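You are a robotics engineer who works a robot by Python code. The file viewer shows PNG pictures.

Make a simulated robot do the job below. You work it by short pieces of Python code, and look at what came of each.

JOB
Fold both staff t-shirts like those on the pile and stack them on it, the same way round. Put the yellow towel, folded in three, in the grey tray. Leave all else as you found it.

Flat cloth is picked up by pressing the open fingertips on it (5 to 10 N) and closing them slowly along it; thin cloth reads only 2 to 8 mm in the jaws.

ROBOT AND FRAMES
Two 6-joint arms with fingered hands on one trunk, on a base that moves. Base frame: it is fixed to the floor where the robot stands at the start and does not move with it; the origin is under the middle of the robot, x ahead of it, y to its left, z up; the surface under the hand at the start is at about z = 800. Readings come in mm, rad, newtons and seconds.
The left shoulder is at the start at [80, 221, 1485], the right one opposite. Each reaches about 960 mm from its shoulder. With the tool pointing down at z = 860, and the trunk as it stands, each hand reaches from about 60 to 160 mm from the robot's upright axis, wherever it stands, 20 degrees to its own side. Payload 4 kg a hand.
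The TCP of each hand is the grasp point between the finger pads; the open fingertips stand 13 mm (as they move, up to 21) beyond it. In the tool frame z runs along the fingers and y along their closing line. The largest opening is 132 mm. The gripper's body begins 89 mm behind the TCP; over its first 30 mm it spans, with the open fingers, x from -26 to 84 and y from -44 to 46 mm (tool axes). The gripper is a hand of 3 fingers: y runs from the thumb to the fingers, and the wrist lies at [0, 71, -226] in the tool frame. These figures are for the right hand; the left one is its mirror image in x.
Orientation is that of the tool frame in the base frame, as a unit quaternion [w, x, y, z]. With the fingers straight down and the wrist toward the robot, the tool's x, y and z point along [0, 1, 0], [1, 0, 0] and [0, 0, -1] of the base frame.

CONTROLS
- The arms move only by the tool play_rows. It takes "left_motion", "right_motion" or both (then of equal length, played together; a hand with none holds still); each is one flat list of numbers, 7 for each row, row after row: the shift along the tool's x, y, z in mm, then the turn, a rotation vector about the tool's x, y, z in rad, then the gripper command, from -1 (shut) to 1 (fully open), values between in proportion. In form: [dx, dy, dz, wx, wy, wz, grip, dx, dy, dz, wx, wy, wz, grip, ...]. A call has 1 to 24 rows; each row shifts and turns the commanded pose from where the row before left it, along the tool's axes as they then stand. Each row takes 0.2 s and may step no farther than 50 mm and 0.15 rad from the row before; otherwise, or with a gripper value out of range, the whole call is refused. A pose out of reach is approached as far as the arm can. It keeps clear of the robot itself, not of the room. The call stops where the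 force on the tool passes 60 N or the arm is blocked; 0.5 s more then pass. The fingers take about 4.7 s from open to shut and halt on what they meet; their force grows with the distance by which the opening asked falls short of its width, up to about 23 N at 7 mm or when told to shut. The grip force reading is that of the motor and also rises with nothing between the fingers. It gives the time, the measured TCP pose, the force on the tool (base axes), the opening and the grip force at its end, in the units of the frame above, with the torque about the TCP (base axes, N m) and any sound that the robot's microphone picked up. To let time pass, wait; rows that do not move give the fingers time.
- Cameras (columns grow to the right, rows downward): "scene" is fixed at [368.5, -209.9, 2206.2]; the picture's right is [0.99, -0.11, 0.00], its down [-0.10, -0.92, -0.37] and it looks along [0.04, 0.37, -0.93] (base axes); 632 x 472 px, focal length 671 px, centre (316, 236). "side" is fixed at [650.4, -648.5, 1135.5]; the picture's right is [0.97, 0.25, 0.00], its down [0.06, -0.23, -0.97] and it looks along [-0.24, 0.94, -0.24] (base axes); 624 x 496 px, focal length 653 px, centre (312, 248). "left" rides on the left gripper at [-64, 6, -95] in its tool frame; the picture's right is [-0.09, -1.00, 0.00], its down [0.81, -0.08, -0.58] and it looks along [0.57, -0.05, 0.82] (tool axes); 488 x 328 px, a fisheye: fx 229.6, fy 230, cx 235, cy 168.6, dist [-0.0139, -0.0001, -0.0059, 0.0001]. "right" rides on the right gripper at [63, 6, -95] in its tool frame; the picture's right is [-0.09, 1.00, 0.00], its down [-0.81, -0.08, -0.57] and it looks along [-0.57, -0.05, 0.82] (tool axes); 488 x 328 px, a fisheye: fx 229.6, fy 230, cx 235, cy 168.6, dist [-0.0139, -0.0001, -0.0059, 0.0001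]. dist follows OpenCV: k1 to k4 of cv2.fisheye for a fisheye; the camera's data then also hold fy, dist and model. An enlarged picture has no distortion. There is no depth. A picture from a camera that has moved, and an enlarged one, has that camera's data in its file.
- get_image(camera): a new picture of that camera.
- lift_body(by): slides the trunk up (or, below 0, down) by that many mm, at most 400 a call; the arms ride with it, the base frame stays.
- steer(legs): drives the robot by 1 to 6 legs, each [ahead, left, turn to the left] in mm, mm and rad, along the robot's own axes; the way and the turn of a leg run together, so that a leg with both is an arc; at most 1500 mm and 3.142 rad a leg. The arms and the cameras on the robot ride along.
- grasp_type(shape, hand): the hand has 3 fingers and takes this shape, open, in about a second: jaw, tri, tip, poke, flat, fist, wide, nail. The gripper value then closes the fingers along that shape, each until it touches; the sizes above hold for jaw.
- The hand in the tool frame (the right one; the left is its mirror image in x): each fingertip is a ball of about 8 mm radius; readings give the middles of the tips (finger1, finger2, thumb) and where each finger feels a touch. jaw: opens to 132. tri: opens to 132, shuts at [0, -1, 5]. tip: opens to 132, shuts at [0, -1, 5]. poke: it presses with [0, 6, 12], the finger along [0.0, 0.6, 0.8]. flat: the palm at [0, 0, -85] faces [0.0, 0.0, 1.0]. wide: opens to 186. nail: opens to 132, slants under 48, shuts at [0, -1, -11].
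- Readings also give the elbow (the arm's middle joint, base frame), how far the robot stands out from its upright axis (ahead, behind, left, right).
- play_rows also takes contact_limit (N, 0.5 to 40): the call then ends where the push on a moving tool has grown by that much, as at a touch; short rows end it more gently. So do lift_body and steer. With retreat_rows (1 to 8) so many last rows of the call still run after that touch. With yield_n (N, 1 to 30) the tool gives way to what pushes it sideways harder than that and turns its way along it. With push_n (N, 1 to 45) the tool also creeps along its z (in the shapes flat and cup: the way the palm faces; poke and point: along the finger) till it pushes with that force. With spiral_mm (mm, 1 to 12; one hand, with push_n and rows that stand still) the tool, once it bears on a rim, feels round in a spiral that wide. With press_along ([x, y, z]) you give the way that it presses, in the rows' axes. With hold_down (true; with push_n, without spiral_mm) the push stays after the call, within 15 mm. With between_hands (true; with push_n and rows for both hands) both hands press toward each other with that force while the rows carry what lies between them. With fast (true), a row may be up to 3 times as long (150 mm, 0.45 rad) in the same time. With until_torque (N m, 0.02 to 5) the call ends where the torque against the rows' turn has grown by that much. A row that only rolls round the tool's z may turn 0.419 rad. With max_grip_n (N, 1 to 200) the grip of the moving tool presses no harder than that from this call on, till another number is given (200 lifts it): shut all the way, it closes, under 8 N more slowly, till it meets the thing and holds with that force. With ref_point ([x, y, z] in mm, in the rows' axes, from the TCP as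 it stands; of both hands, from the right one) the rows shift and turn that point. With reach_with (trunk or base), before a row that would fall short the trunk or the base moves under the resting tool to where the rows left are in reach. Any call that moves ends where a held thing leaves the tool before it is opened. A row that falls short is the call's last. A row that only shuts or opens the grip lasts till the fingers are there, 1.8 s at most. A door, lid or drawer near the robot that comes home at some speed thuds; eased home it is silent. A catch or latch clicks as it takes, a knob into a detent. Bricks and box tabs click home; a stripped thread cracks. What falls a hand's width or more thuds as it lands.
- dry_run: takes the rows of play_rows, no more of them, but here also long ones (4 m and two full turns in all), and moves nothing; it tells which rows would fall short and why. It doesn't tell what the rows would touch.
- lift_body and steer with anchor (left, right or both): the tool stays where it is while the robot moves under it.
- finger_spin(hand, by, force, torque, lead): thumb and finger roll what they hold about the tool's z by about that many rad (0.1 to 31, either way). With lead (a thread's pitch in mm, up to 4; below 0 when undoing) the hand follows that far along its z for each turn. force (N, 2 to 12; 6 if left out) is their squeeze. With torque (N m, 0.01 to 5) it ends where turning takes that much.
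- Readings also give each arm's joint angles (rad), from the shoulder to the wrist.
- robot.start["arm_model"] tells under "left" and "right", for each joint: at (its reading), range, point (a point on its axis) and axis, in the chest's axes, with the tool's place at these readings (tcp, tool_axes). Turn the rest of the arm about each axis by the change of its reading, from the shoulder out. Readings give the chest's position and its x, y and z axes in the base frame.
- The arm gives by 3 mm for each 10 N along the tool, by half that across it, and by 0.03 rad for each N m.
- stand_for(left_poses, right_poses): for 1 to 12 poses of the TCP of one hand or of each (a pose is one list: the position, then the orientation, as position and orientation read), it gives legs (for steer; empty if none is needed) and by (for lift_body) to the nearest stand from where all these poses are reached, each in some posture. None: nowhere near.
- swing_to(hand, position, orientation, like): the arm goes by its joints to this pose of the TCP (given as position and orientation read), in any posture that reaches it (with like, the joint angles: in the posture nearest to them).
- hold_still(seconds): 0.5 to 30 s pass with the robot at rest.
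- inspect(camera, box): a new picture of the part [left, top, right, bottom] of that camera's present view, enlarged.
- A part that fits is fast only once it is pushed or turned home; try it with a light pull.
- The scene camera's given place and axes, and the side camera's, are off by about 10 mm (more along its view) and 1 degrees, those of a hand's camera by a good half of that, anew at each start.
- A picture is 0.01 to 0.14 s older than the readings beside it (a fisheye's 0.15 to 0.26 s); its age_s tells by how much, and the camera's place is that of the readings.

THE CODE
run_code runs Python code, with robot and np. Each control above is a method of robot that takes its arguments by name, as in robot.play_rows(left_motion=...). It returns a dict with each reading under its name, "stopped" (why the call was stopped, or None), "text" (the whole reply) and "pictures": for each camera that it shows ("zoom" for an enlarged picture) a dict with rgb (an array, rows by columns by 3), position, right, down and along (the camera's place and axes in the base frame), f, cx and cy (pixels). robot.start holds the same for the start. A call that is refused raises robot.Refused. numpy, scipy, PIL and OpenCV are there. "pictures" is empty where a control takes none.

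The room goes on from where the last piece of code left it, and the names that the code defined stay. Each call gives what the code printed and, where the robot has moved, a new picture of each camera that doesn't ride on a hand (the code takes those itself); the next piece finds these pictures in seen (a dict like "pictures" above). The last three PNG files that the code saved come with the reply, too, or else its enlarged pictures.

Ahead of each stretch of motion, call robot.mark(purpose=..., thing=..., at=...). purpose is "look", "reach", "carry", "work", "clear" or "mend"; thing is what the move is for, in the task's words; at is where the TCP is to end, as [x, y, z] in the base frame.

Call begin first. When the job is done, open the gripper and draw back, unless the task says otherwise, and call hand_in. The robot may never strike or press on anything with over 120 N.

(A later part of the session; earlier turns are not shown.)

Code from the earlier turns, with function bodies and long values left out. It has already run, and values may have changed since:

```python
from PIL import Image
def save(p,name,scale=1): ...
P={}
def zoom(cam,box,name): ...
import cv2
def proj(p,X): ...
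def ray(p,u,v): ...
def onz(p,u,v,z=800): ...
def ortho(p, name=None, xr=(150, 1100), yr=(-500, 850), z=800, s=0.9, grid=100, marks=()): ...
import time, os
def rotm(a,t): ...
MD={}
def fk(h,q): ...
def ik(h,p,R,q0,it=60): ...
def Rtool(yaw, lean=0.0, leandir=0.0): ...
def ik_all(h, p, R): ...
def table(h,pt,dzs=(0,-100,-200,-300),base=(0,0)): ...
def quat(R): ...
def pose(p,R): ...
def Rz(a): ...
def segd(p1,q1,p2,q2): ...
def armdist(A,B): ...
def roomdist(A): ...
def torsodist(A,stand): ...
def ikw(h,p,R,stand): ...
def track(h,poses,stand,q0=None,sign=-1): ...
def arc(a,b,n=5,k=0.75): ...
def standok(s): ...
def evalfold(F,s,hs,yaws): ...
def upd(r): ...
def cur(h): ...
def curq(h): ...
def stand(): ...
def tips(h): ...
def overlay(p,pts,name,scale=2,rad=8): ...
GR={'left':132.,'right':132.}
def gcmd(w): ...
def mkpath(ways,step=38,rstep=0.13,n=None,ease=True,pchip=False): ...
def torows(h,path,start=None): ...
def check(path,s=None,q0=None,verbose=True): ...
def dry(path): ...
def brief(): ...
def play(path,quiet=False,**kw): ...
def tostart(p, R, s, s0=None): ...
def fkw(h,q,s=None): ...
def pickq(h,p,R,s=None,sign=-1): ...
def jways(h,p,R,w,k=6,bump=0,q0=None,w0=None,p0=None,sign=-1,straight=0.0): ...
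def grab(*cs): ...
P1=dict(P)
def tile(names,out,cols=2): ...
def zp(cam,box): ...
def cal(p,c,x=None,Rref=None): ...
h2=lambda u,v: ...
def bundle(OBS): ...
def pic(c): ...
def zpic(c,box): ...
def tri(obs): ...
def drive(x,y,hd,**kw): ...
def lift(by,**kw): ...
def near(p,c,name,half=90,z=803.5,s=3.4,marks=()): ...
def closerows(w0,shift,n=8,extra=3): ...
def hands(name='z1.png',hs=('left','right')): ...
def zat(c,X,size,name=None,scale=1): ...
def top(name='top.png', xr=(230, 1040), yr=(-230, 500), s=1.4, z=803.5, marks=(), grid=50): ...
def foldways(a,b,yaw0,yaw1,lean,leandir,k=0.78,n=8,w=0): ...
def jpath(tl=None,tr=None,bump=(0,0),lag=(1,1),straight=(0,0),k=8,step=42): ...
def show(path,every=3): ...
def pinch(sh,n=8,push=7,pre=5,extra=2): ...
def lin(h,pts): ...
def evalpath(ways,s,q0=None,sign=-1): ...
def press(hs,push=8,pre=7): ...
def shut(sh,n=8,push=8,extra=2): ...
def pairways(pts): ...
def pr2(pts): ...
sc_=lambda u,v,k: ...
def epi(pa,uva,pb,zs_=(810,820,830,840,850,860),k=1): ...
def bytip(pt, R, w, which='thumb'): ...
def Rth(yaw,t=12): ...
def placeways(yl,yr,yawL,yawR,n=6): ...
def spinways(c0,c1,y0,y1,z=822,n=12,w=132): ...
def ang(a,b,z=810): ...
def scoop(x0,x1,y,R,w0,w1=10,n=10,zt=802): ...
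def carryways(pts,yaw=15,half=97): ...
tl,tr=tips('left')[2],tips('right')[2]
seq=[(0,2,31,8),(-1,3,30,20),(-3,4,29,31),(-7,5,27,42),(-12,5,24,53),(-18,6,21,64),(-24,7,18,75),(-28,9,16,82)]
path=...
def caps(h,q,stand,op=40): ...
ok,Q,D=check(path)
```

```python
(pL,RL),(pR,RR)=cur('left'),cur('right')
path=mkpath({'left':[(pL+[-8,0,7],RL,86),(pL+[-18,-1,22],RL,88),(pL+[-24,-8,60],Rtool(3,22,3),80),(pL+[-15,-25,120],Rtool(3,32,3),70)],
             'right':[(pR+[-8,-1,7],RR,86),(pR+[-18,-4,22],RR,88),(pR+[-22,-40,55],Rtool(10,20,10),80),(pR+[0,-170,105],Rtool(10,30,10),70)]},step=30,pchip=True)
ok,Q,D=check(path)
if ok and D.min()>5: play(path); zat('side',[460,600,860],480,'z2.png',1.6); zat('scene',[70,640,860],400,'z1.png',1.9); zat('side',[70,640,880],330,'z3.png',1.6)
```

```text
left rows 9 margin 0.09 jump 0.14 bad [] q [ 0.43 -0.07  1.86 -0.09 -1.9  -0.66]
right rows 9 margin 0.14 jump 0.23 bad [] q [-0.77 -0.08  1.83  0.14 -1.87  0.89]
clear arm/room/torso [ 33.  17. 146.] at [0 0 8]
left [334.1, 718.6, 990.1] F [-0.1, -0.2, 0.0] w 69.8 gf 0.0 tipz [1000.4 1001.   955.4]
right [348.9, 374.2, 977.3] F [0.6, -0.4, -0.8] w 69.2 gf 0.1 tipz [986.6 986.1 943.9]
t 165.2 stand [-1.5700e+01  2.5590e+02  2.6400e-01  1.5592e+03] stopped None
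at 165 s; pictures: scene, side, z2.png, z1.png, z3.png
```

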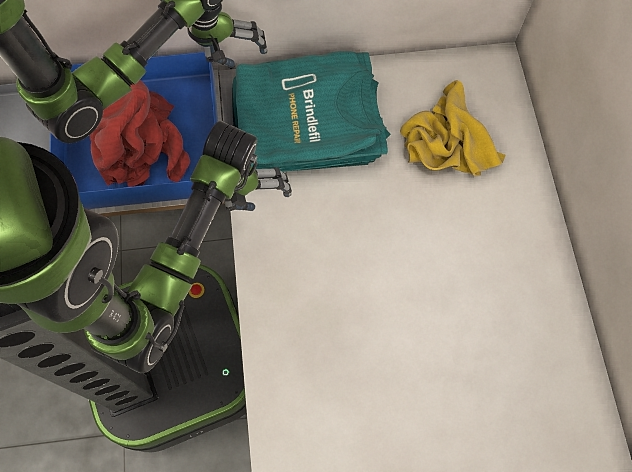

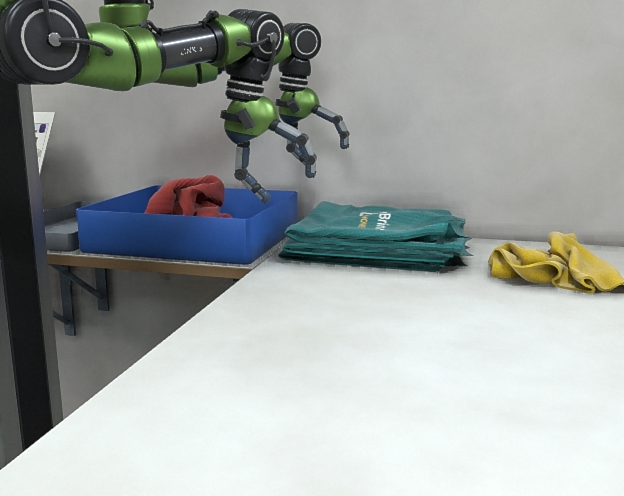

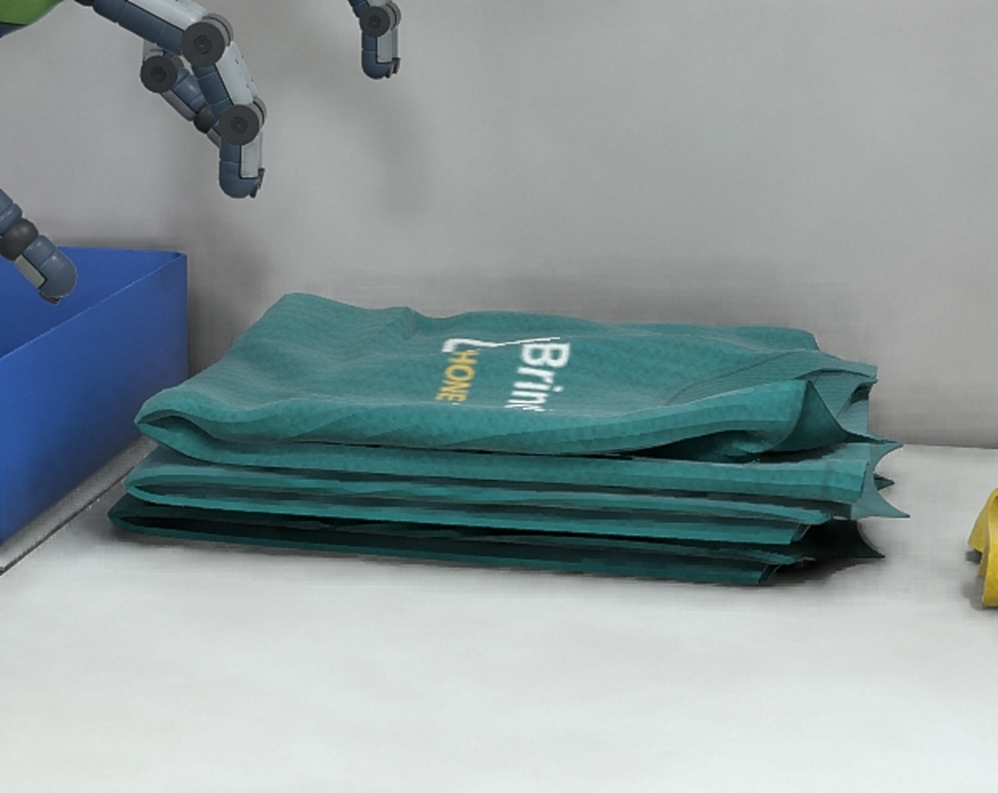

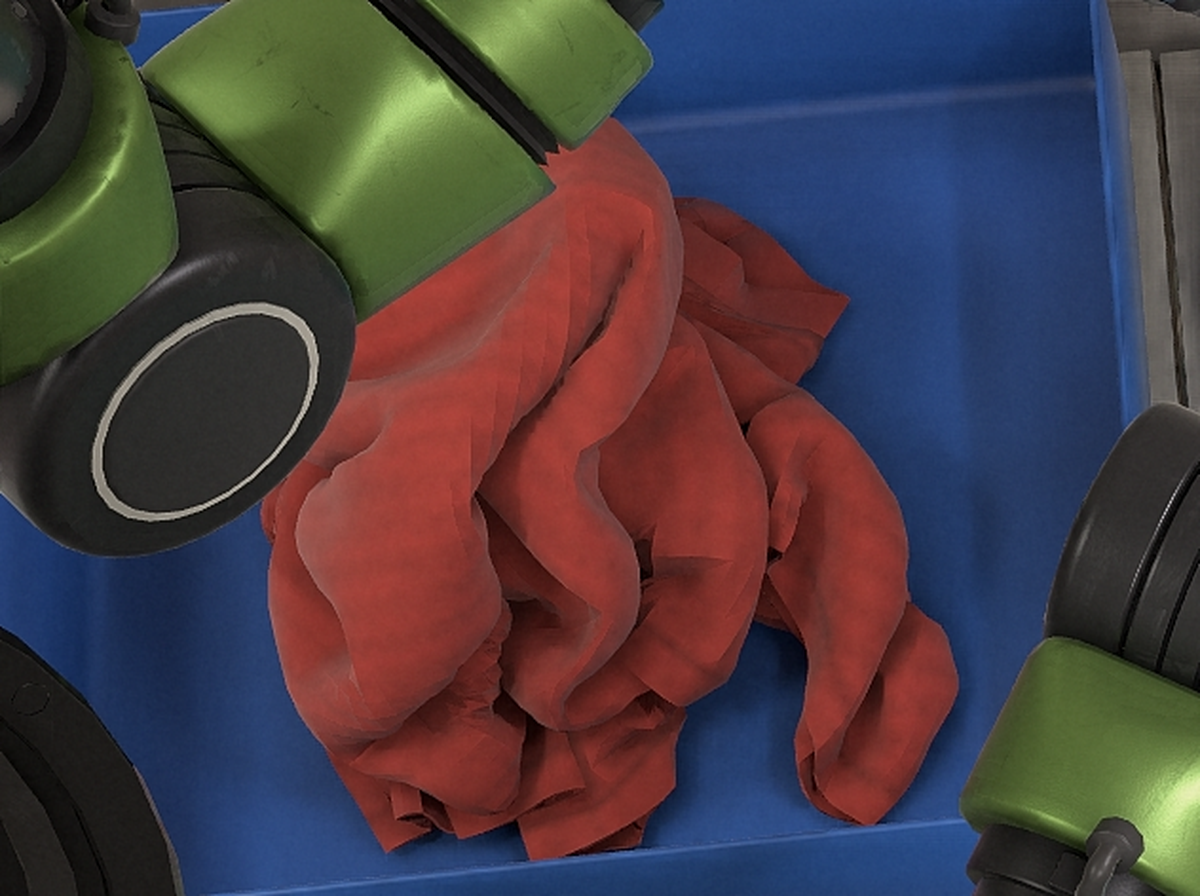

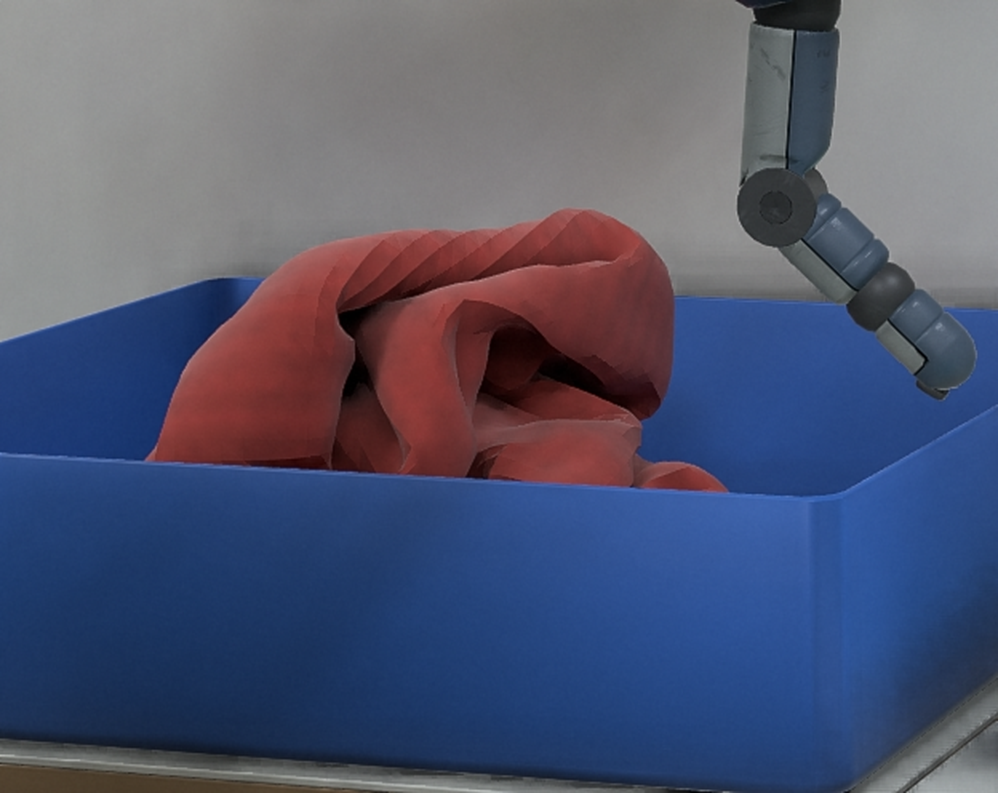

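```python
def bright(p,name,scale=2,g=1.0):
    a=np.asarray(p['rgb']).astype(np.float32)
    lab=cv2.cvtColor(a.astype(np.uint8),cv2.COLOR_RGB2LAB); lab[...,0]=cv2.createCLAHE(3.0,(4,4)).apply(lab[...,0])
    im=Image.fromarray(cv2.cvtColor(lab,cv2.COLOR_LAB2RGB)); im.resize((int(im.width*scale),int(im.height*scale)),Image.LANCZOS).save(name)
za=zat('scene',[140,560,830],190); bright(za,'z1.png')
zb=zat('scene',[120,700,820],190); bright(zb,'z2.png')
zc=zat('scene',[30,540,830],190); bright(zc,'z3.png')
```

```text
at 165 s; pictures: z1.png, z2.png, z3.png
```

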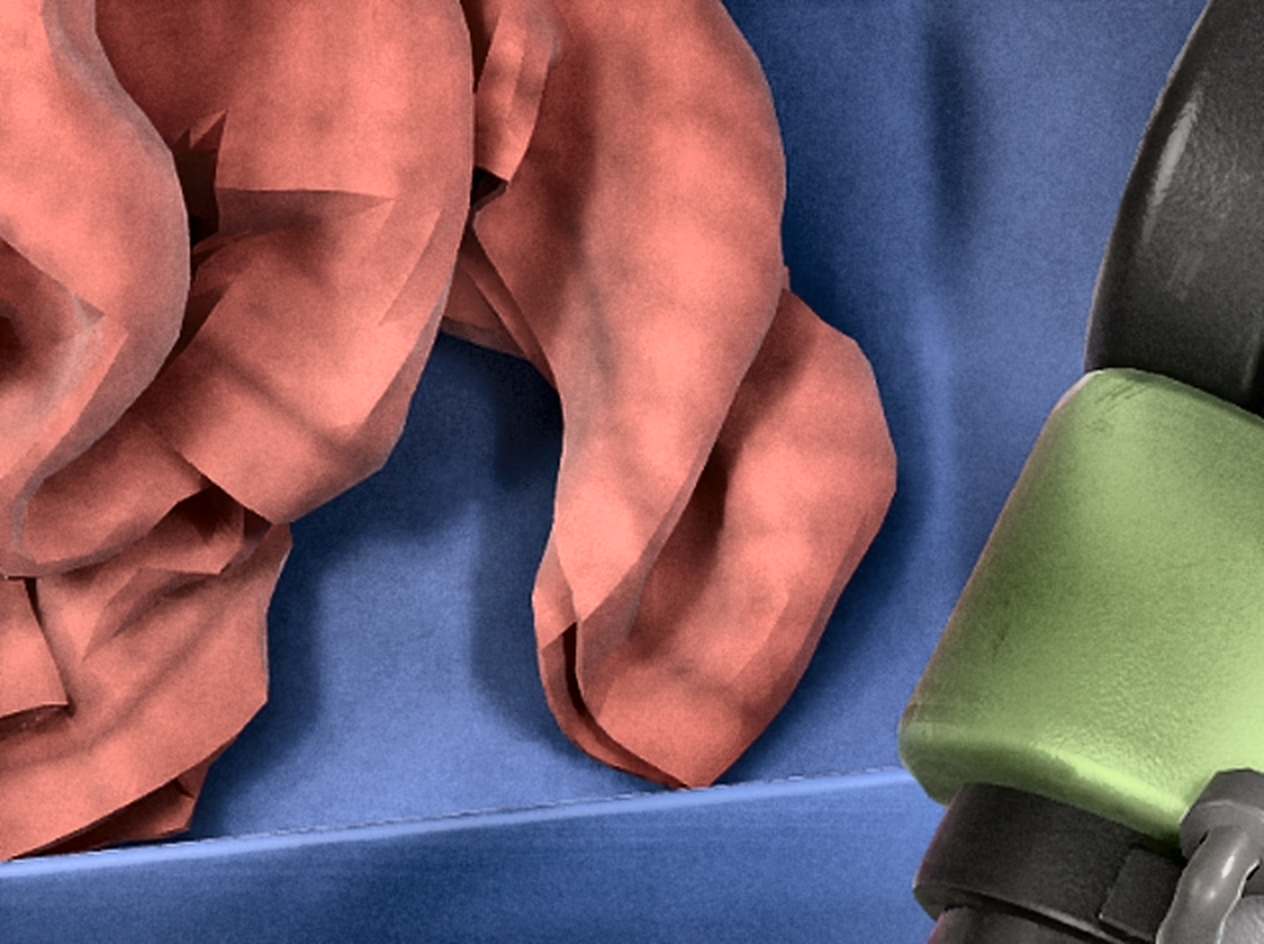

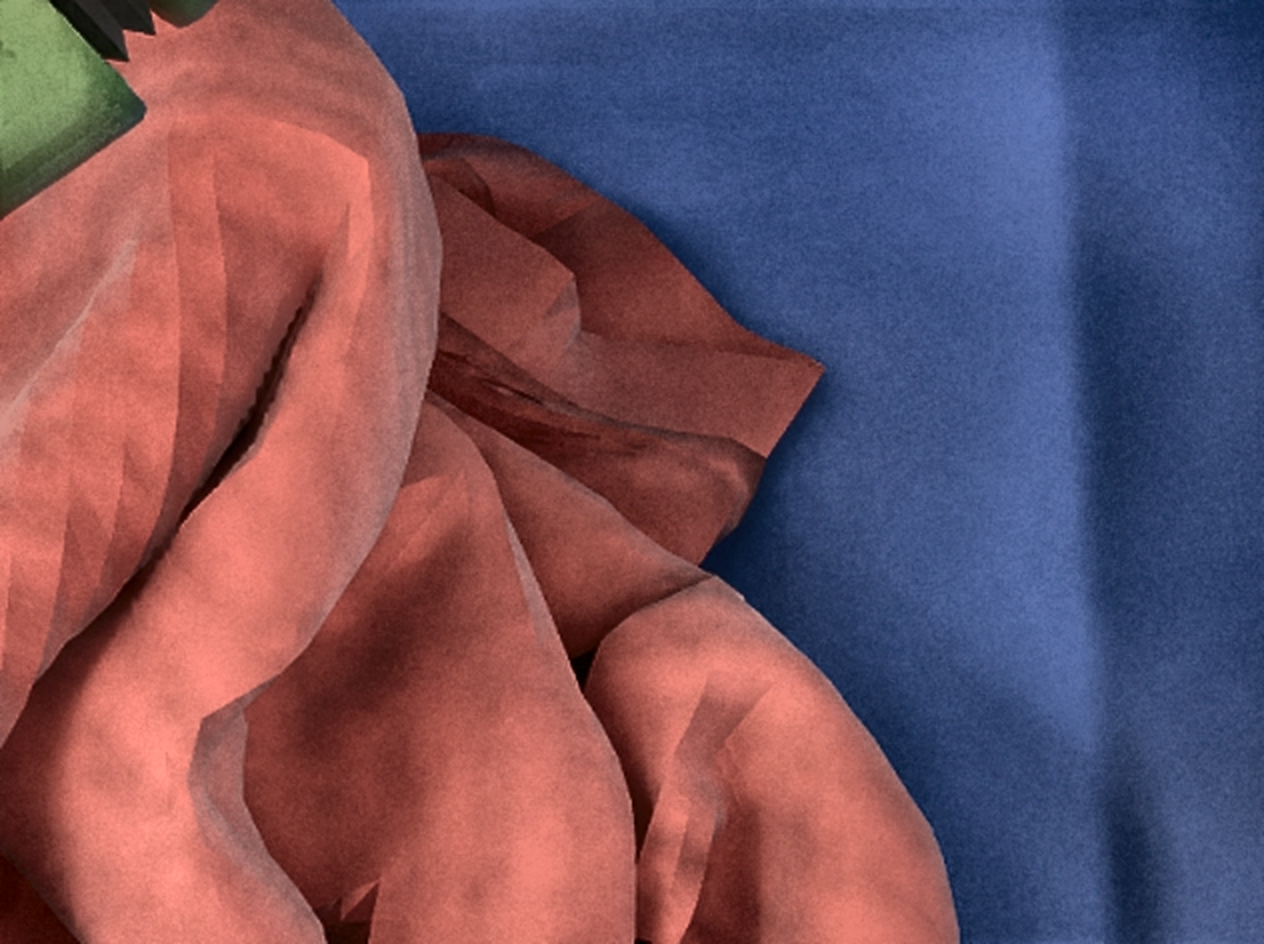

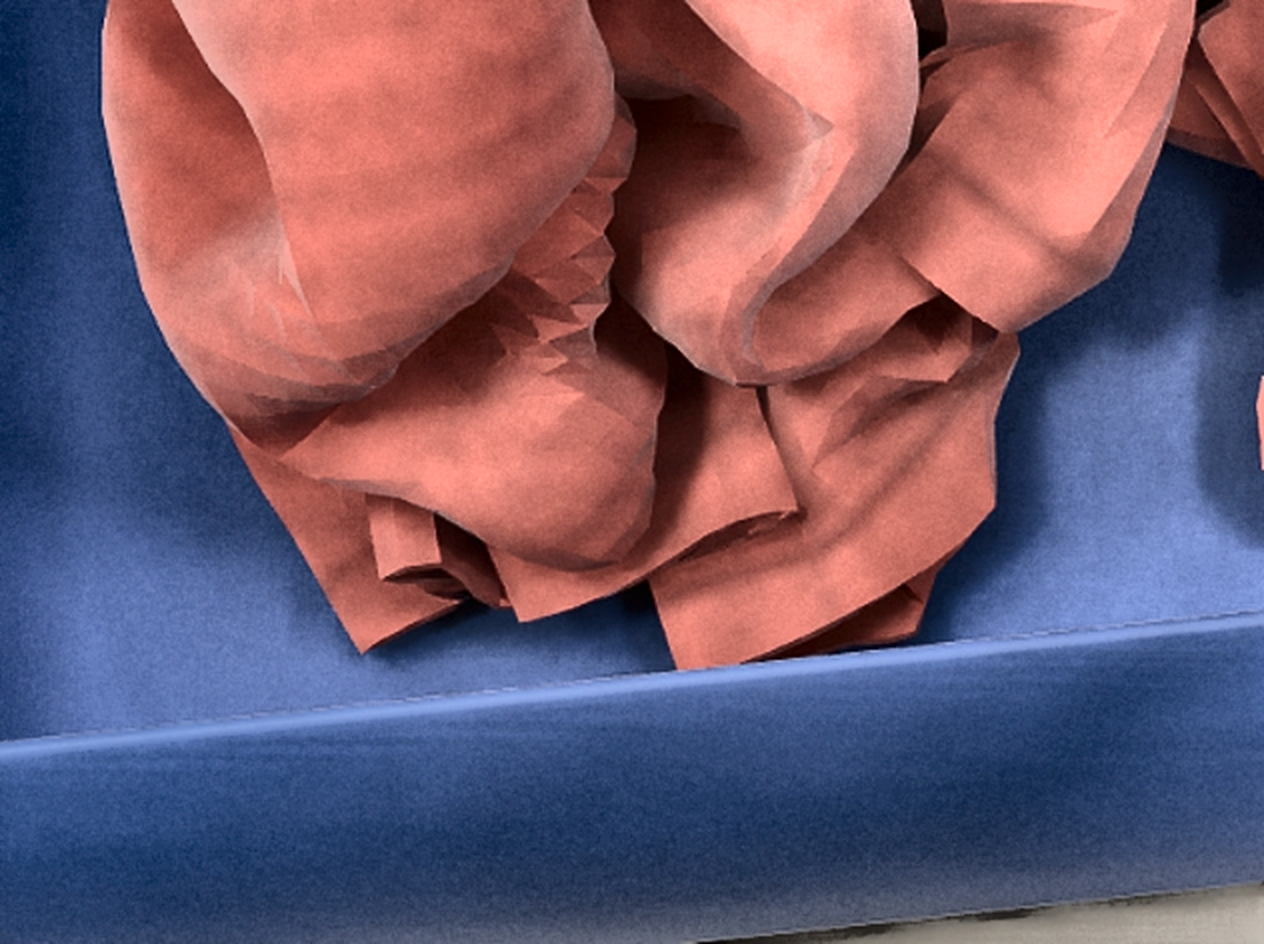

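```python
z=zat('scene',[470,650,860],190,'a.png'); z=zat('scene',[800,560,830],190,'b.png'); z=zat('scene',[20,640,900],190,'c.png'); z=zat('scene',[-200,640,820],300,'d.png'); tile(['a.png','b.png','c.png','d.png'],'z1.png')
P['left'],P['right']=pic('left'),pic('right'); save(P['left'],'a.png',2); save(P['right'],'b.png',2); tile(['a.png','b.png'],'z2.png',1)
```

```text
at 165 s; pictures: z1.png, z2.png
```

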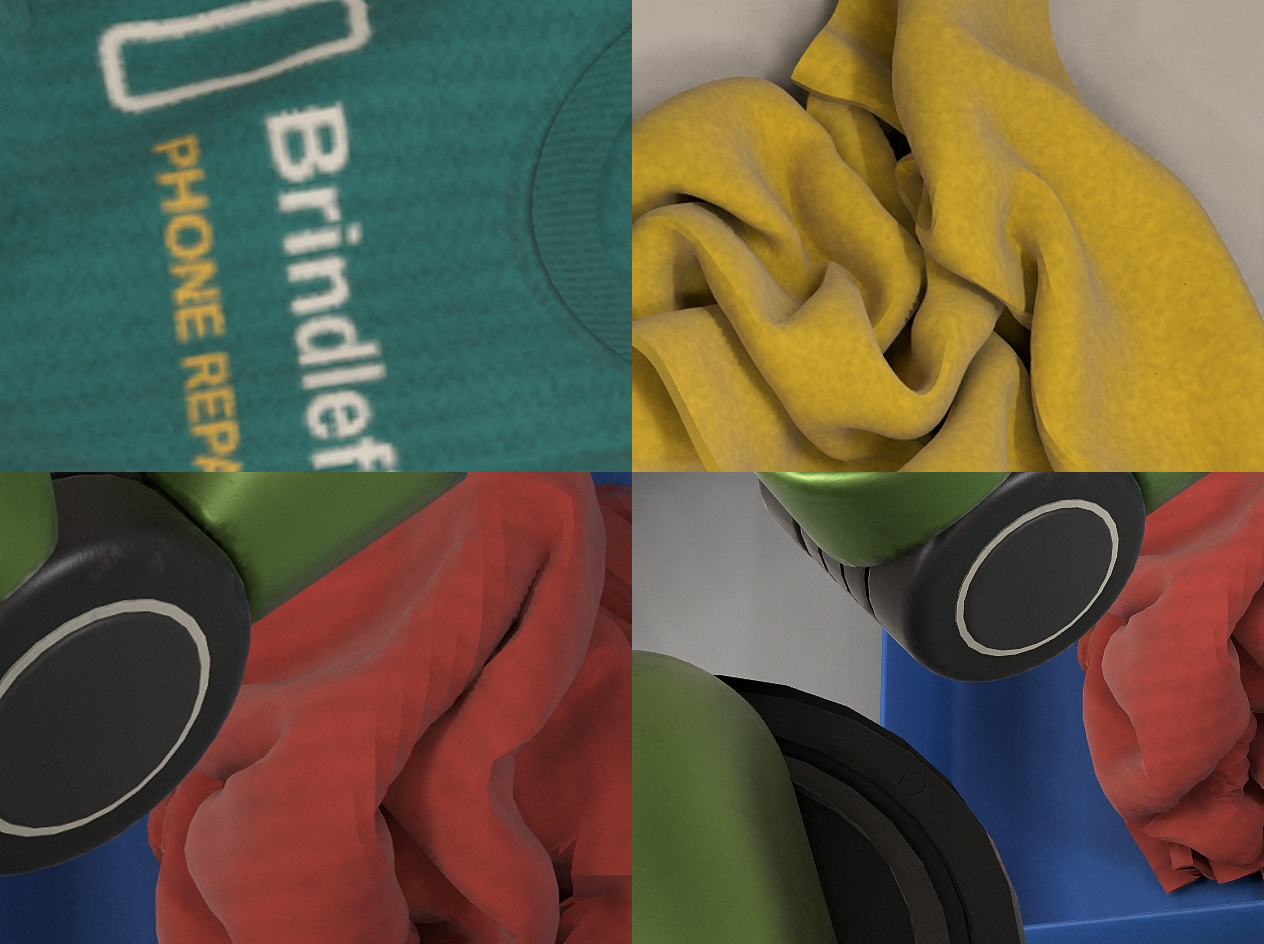

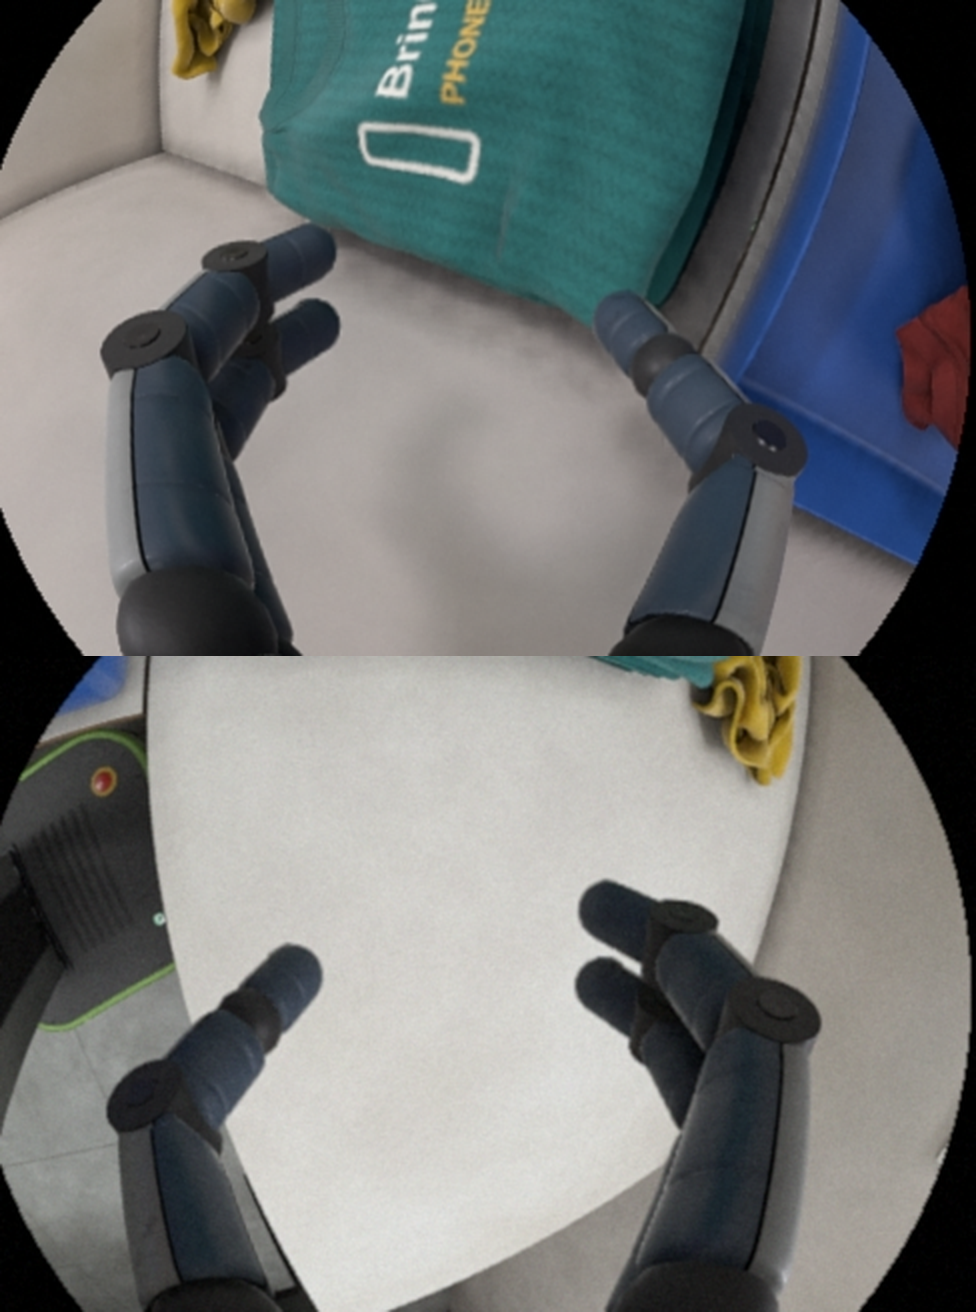

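```python
def crop(p,box,name,k=4):
    im=Image.fromarray(np.asarray(p['rgb']).astype(np.uint8)).crop(box); im.resize((im.width*k,im.height*k),Image.LANCZOS).save(name)
crop(P1['right'],(0,190,160,328),'a.png'); crop(P1['right'],(330,110,488,328),'b.png'); tile(['a.png','b.png'],'z1.png')
crop(P1['left'],(0,150,160,328),'a.png'); crop(P1['left'],(130,230,460,328),'b.png',3); tile(['a.png','b.png'],'z2.png',1)
print(sorted(os.listdir('.'))[:20], len(os.listdir('.')))
z=zpic('right',[380,120,488,300]); save(z,'z3.png',2)
```

```text
['.link', '.mark', '.new', '.shown', 'left.png', 'now.json', 'o1.png', 'o2.png', 'o3.png', 'pics', 'printed.txt', 'right.png', 'scene.png', 'top.png', 'z1.png', 'z2.png', 'z3.png'] 17
at 165 s; pictures: z1.png, z2.png, z3.png
```

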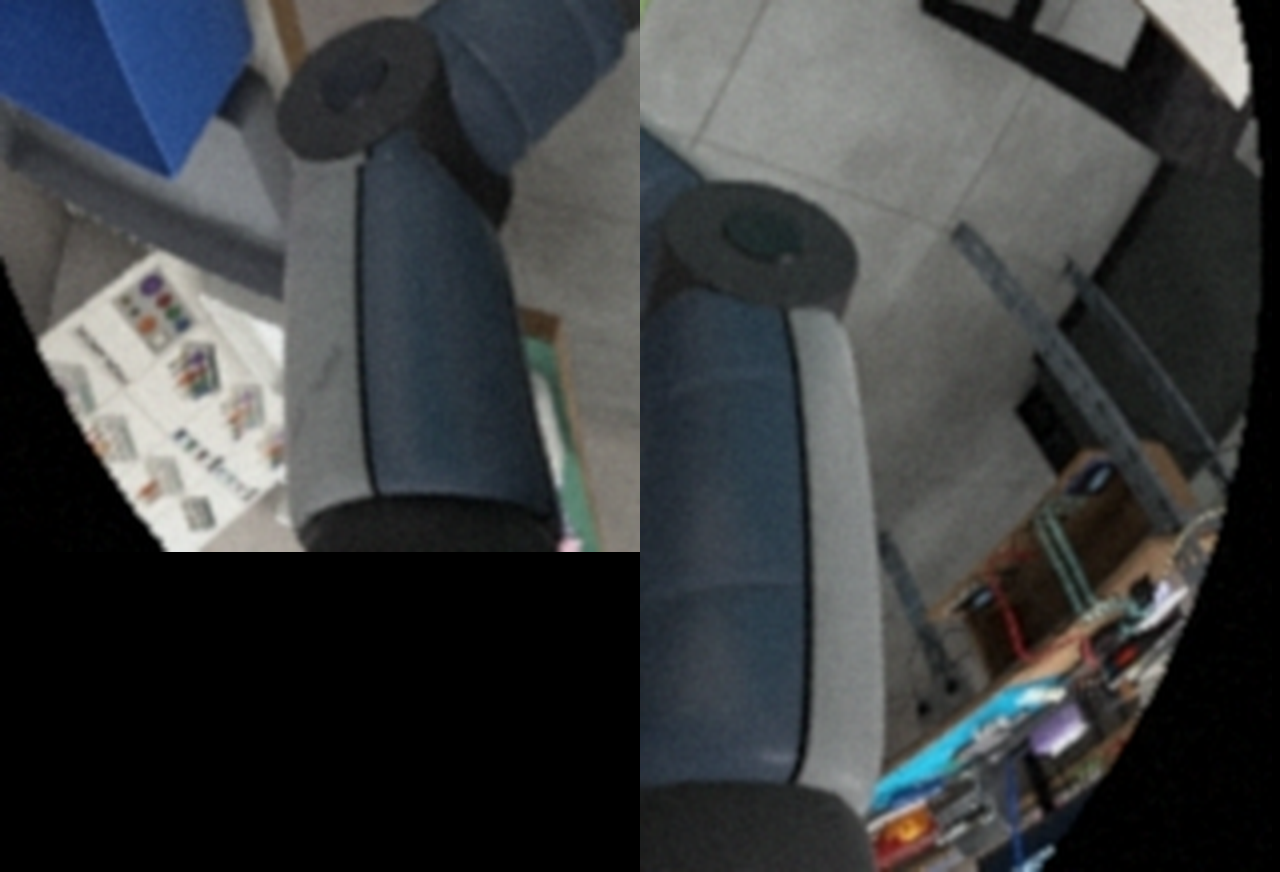

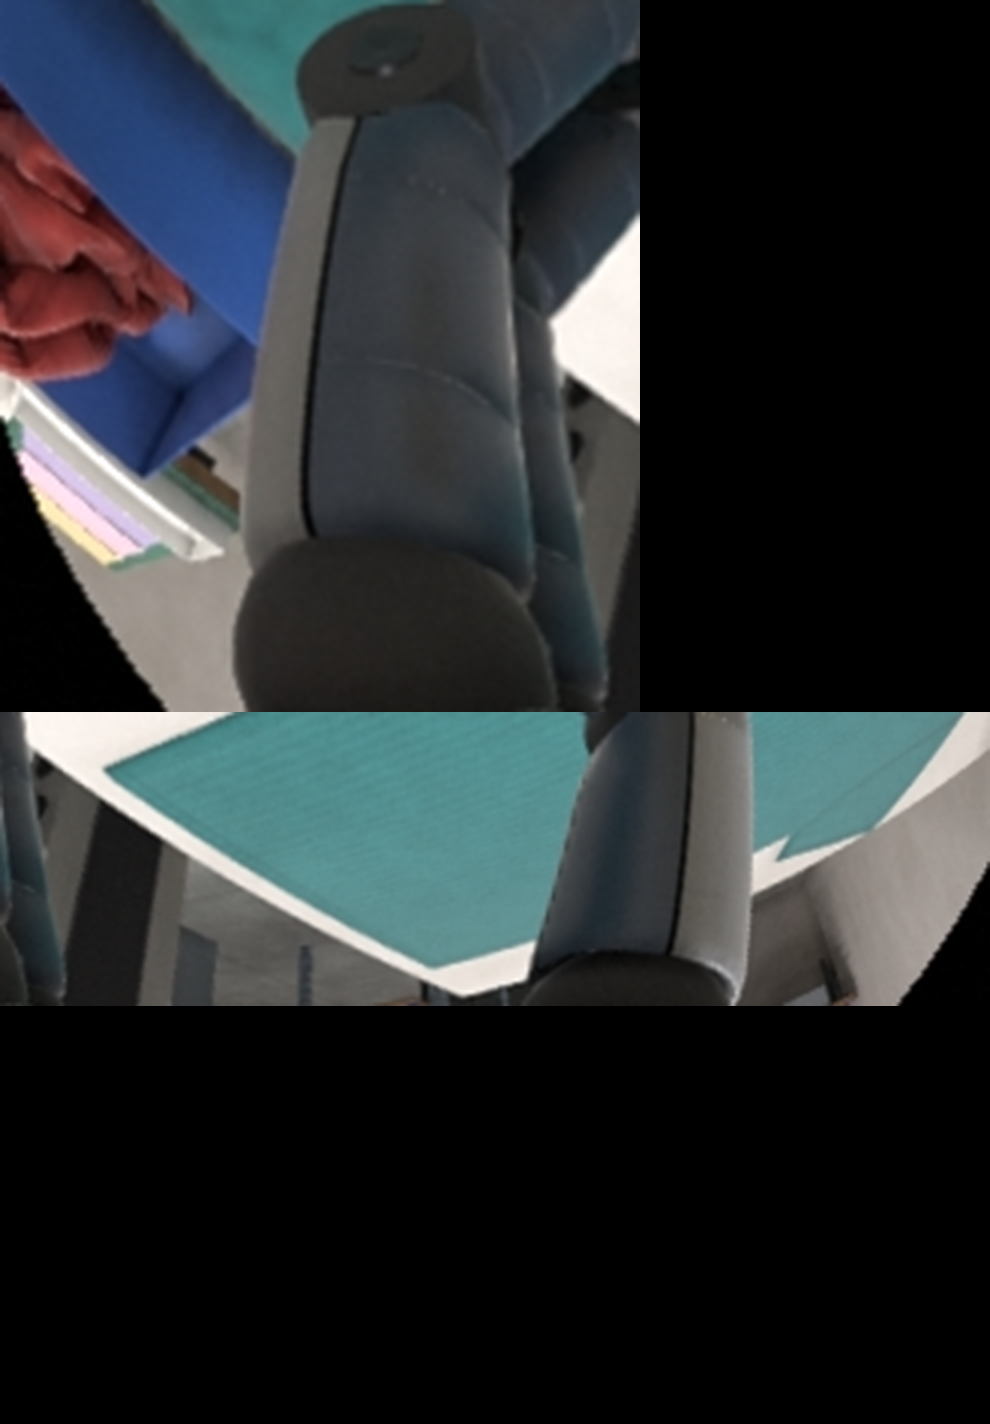

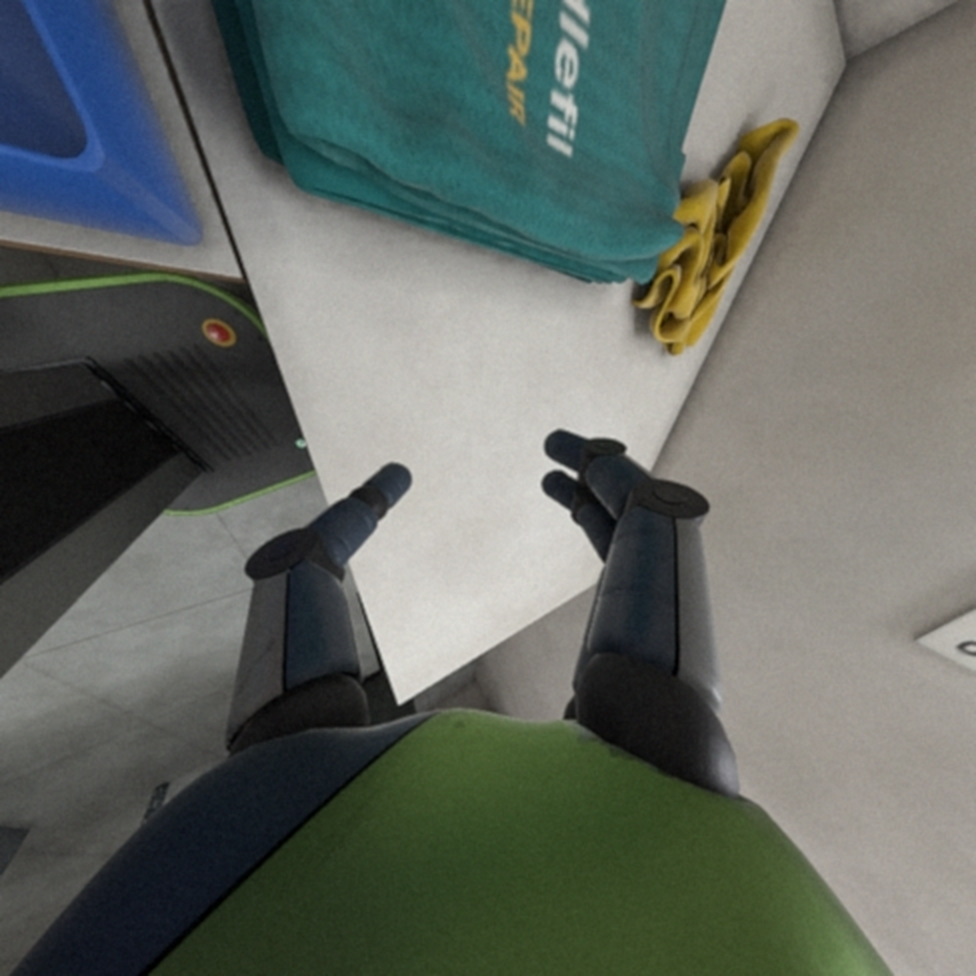

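```python
for n,(c,b) in zip('abcd',[('right',[0,120,140,328]),('right',[400,200,488,328]),('left',[380,0,488,200]),('left',[0,150,130,328])]):
    save(zpic(c,b),n+'.png',1.3)
tile([n+'.png' for n in 'abcd'],'z1.png')
z=zat('scene',[30,600,900],130); bright(z,'z2.png',1.5)
bright(zp('side',[140,165,240,225]),'z3.png',1.7)
```

```text
at 165 s; pictures: z1.png, z2.png, z3.png
```

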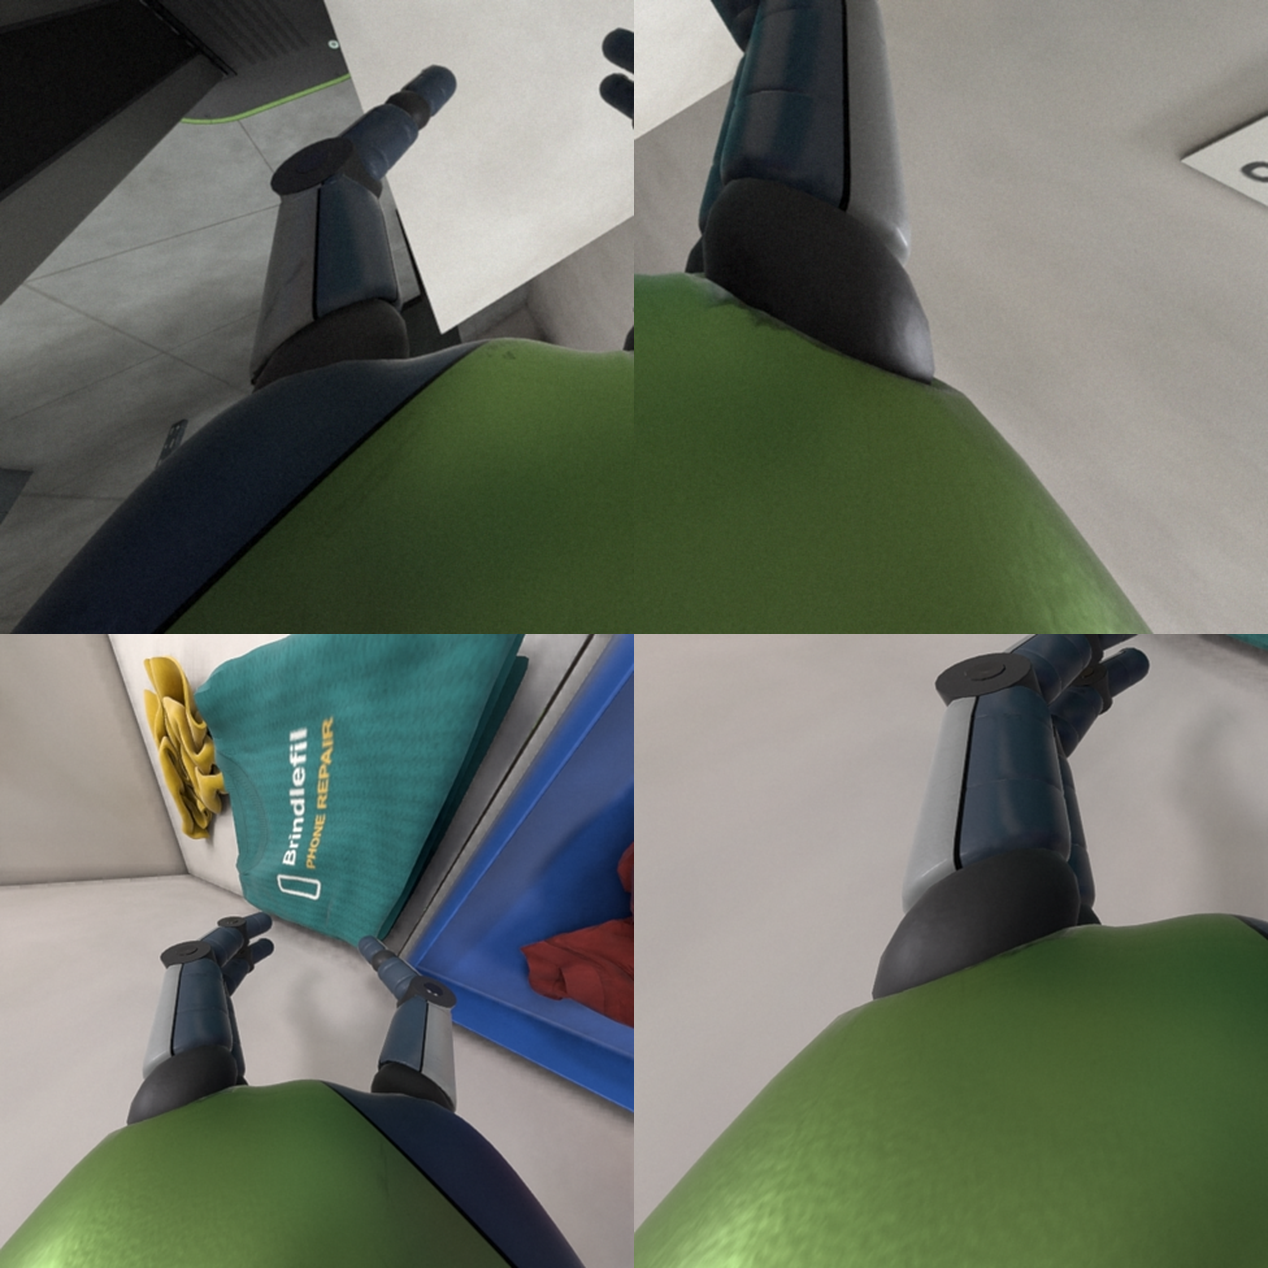

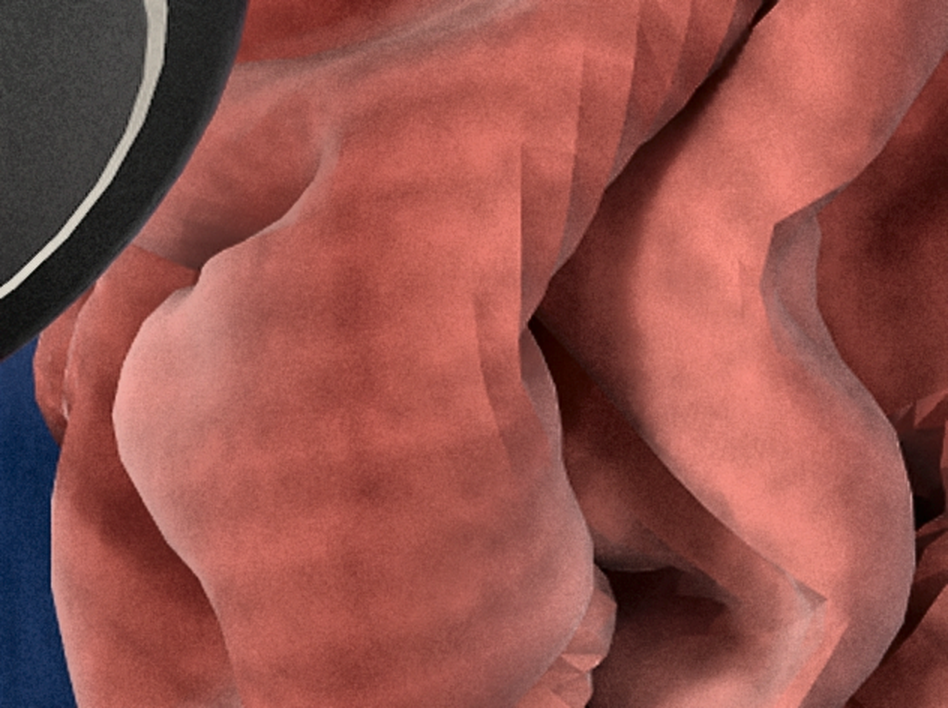

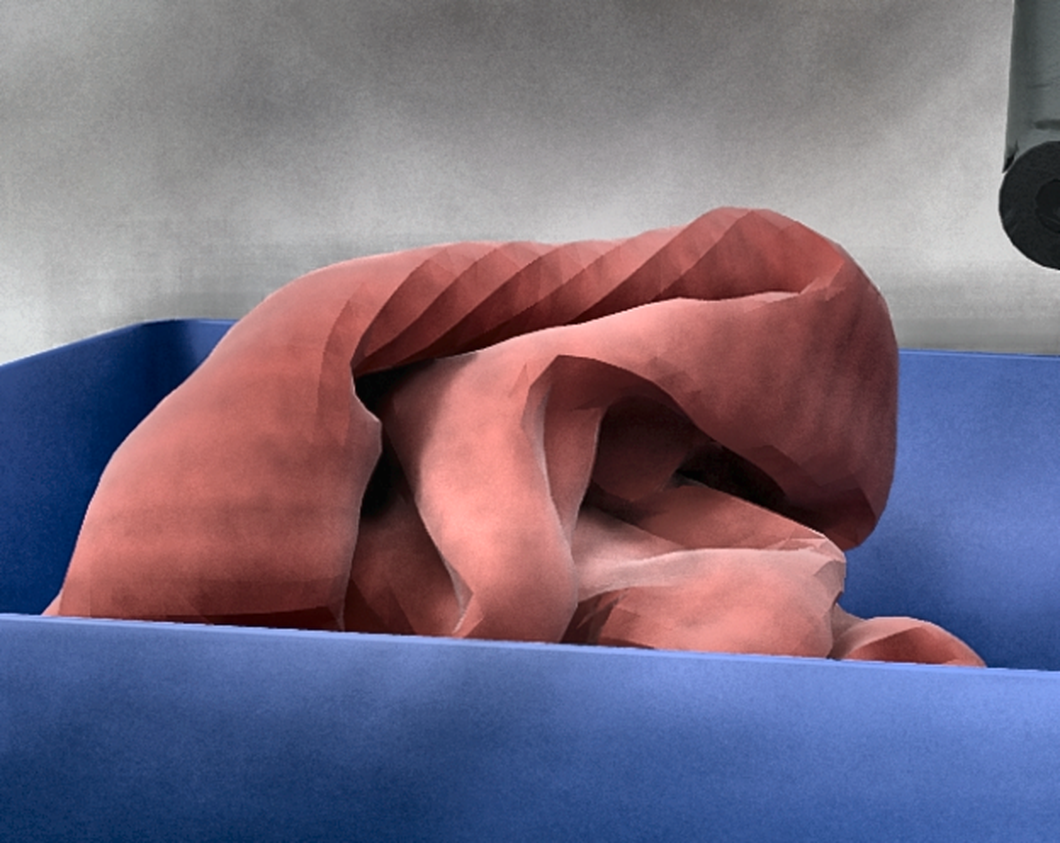

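```python
from scipy.optimize import minimize
def campose(h,p,R):
    sx=1 if h=='right' else -1
    return p+R@np.array([63*sx,6,-95.]),R@np.array([-0.57*sx,-0.05,0.82])
def lookq(h,dirn,pos=None,q0=None,wp=1e-5,target=None):
    q0=curq(h) if q0 is None else q0; m=MD[h]; s=stand(); other=caps('left' if h=='right' else 'right',curq('left' if h=='right' else 'right'),s)
    def f(q):
        p,R=fkw(h,q); c,a=campose(h,p,R); A=caps(h,q,s)
        d=np.array(dirn,float) if target is None else np.array(target)-c; d=d/np.linalg.norm(d)
        pen=max(0,60-armdist(A,other))**2+max(0,60-roomdist(A))**2+max(0,60-torsodist(A,s))**2+max(0,900-p[2])**2
        return 30*np.sum((a-d)**2)+0.15*np.sum(((q-q0)*[1.5,1.5,1.2,.7,.7,.5])**2)+pen*1e-3+(0 if pos is None else wp*np.sum((c-pos)**2))
    r=minimize(f,q0,bounds=list(zip(m['rng'][:,0]+.15,m['rng'][:,1]-.15)),method='L-BFGS-B'); p,R=fkw(h,r.x)
    print(np.round(r.x,2),np.round(p),[np.round(v,2) for v in campose(h,p,R)],round(r.fun,2)); return r.x
print(np.round(curq('right'),2))
qa=lookq('right',[0.55,-0.8,-0.1],pos=np.array([400,200,1150.]))
qb=lookq('right',[-0.65,-0.72,-0.25],pos=np.array([250,-150,1200.]),q0=qa)
```

```text
[-0.76 -0.09  1.85  0.14 -1.87  0.88]
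[-0.52 -0.3   2.16 -0.65 -1.86  0.73] [ 469.  151. 1116.] [array([ 403.6 ,  243.19, 1128.76]), array([ 0.56, -0.82, -0.1 ])] 0.13
[ 1.72 -0.74  0.18 -2.71 -1.2   2.85] [ 16. 299. 871.] [array([ 87.06, 388.94, 874.45]), array([-0.63, -0.77, -0.02])] 10.64
at 165 s; pictures: none, as the robot has not moved
```

```python
def qpath(tq,step=42,k=6,w=None):
    ways={}
    for h,q1 in tq.items():
        q0=curq(h); ways[h]=[fkw(h,q0+(q1-q0)*t)+(GR[h] if w is None else GR[h]+(w[h]-GR[h])*t,) for t in np.arange(1,k+1)/k]
    return mkpath(ways,step=step)
def upright(p,name,W=1200,H=800,f=430,az=None,el=None):
    a=np.array(p['along']); 
    if az is not None: a=np.array([np.cos(np.radians(el))*np.cos(np.radians(az)),np.cos(np.radians(el))*np.sin(np.radians(az)),np.sin(np.radians(el))])
    r=np.cross(a,[0,0,1.]); r/=np.linalg.norm(r); d=np.cross(a,r)
    U,V=np.meshgrid((np.arange(W)-W/2)/f,(np.arange(H)-H/2)/f)
    X=p['position']+1000*(a+U[...,None]*r+V[...,None]*d); uv=proj(p,X).astype(np.float32)
    Image.fromarray(cv2.remap(np.asarray(p['rgb']).astype(np.uint8),uv[...,0],uv[...,1],cv2.INTER_CUBIC)).save(name)
    return dict(position=np.array(p['position']),right=r,down=d,along=a,f=f,cx=W/2,cy=H/2)
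path=qpath({'right':qa},w={'right':110}); ok,Q,D=check(path)
if ok:
    robot.mark(purpose='look',thing='second staff t-shirt',at=[469,151,1116])
    play(path); P['right']=pic('right'); save(P['right'],'z1.png',2); z=zpic('right',[60,0,420,328]); upright(z,'z2.png',1100,900,400)
```

```text
right rows 9 margin 0.13 jump 0.11 bad [] q [-0.52 -0.3   2.16 -0.65 -1.86  0.73]
clear arm/room/torso [186.  53. 132.] at [0 0 8]
left [333.9, 718.2, 990.4] F [-0.1, 0.1, -0.2] w 69.8 gf 0.0 tipz [1000.8 1001.3  955.7]
right [468.2, 150.4, 1115.3] F [0.7, -4.6, -1.3] w 112.1 gf 0.1 tipz [1154.5 1163.7 1050.7]
t 167.7 stand [-1.5700e+01  2.5590e+02  2.6400e-01  1.5592e+03] stopped None
at 168 s; pictures: scene, side, z1.png, z2.png
```

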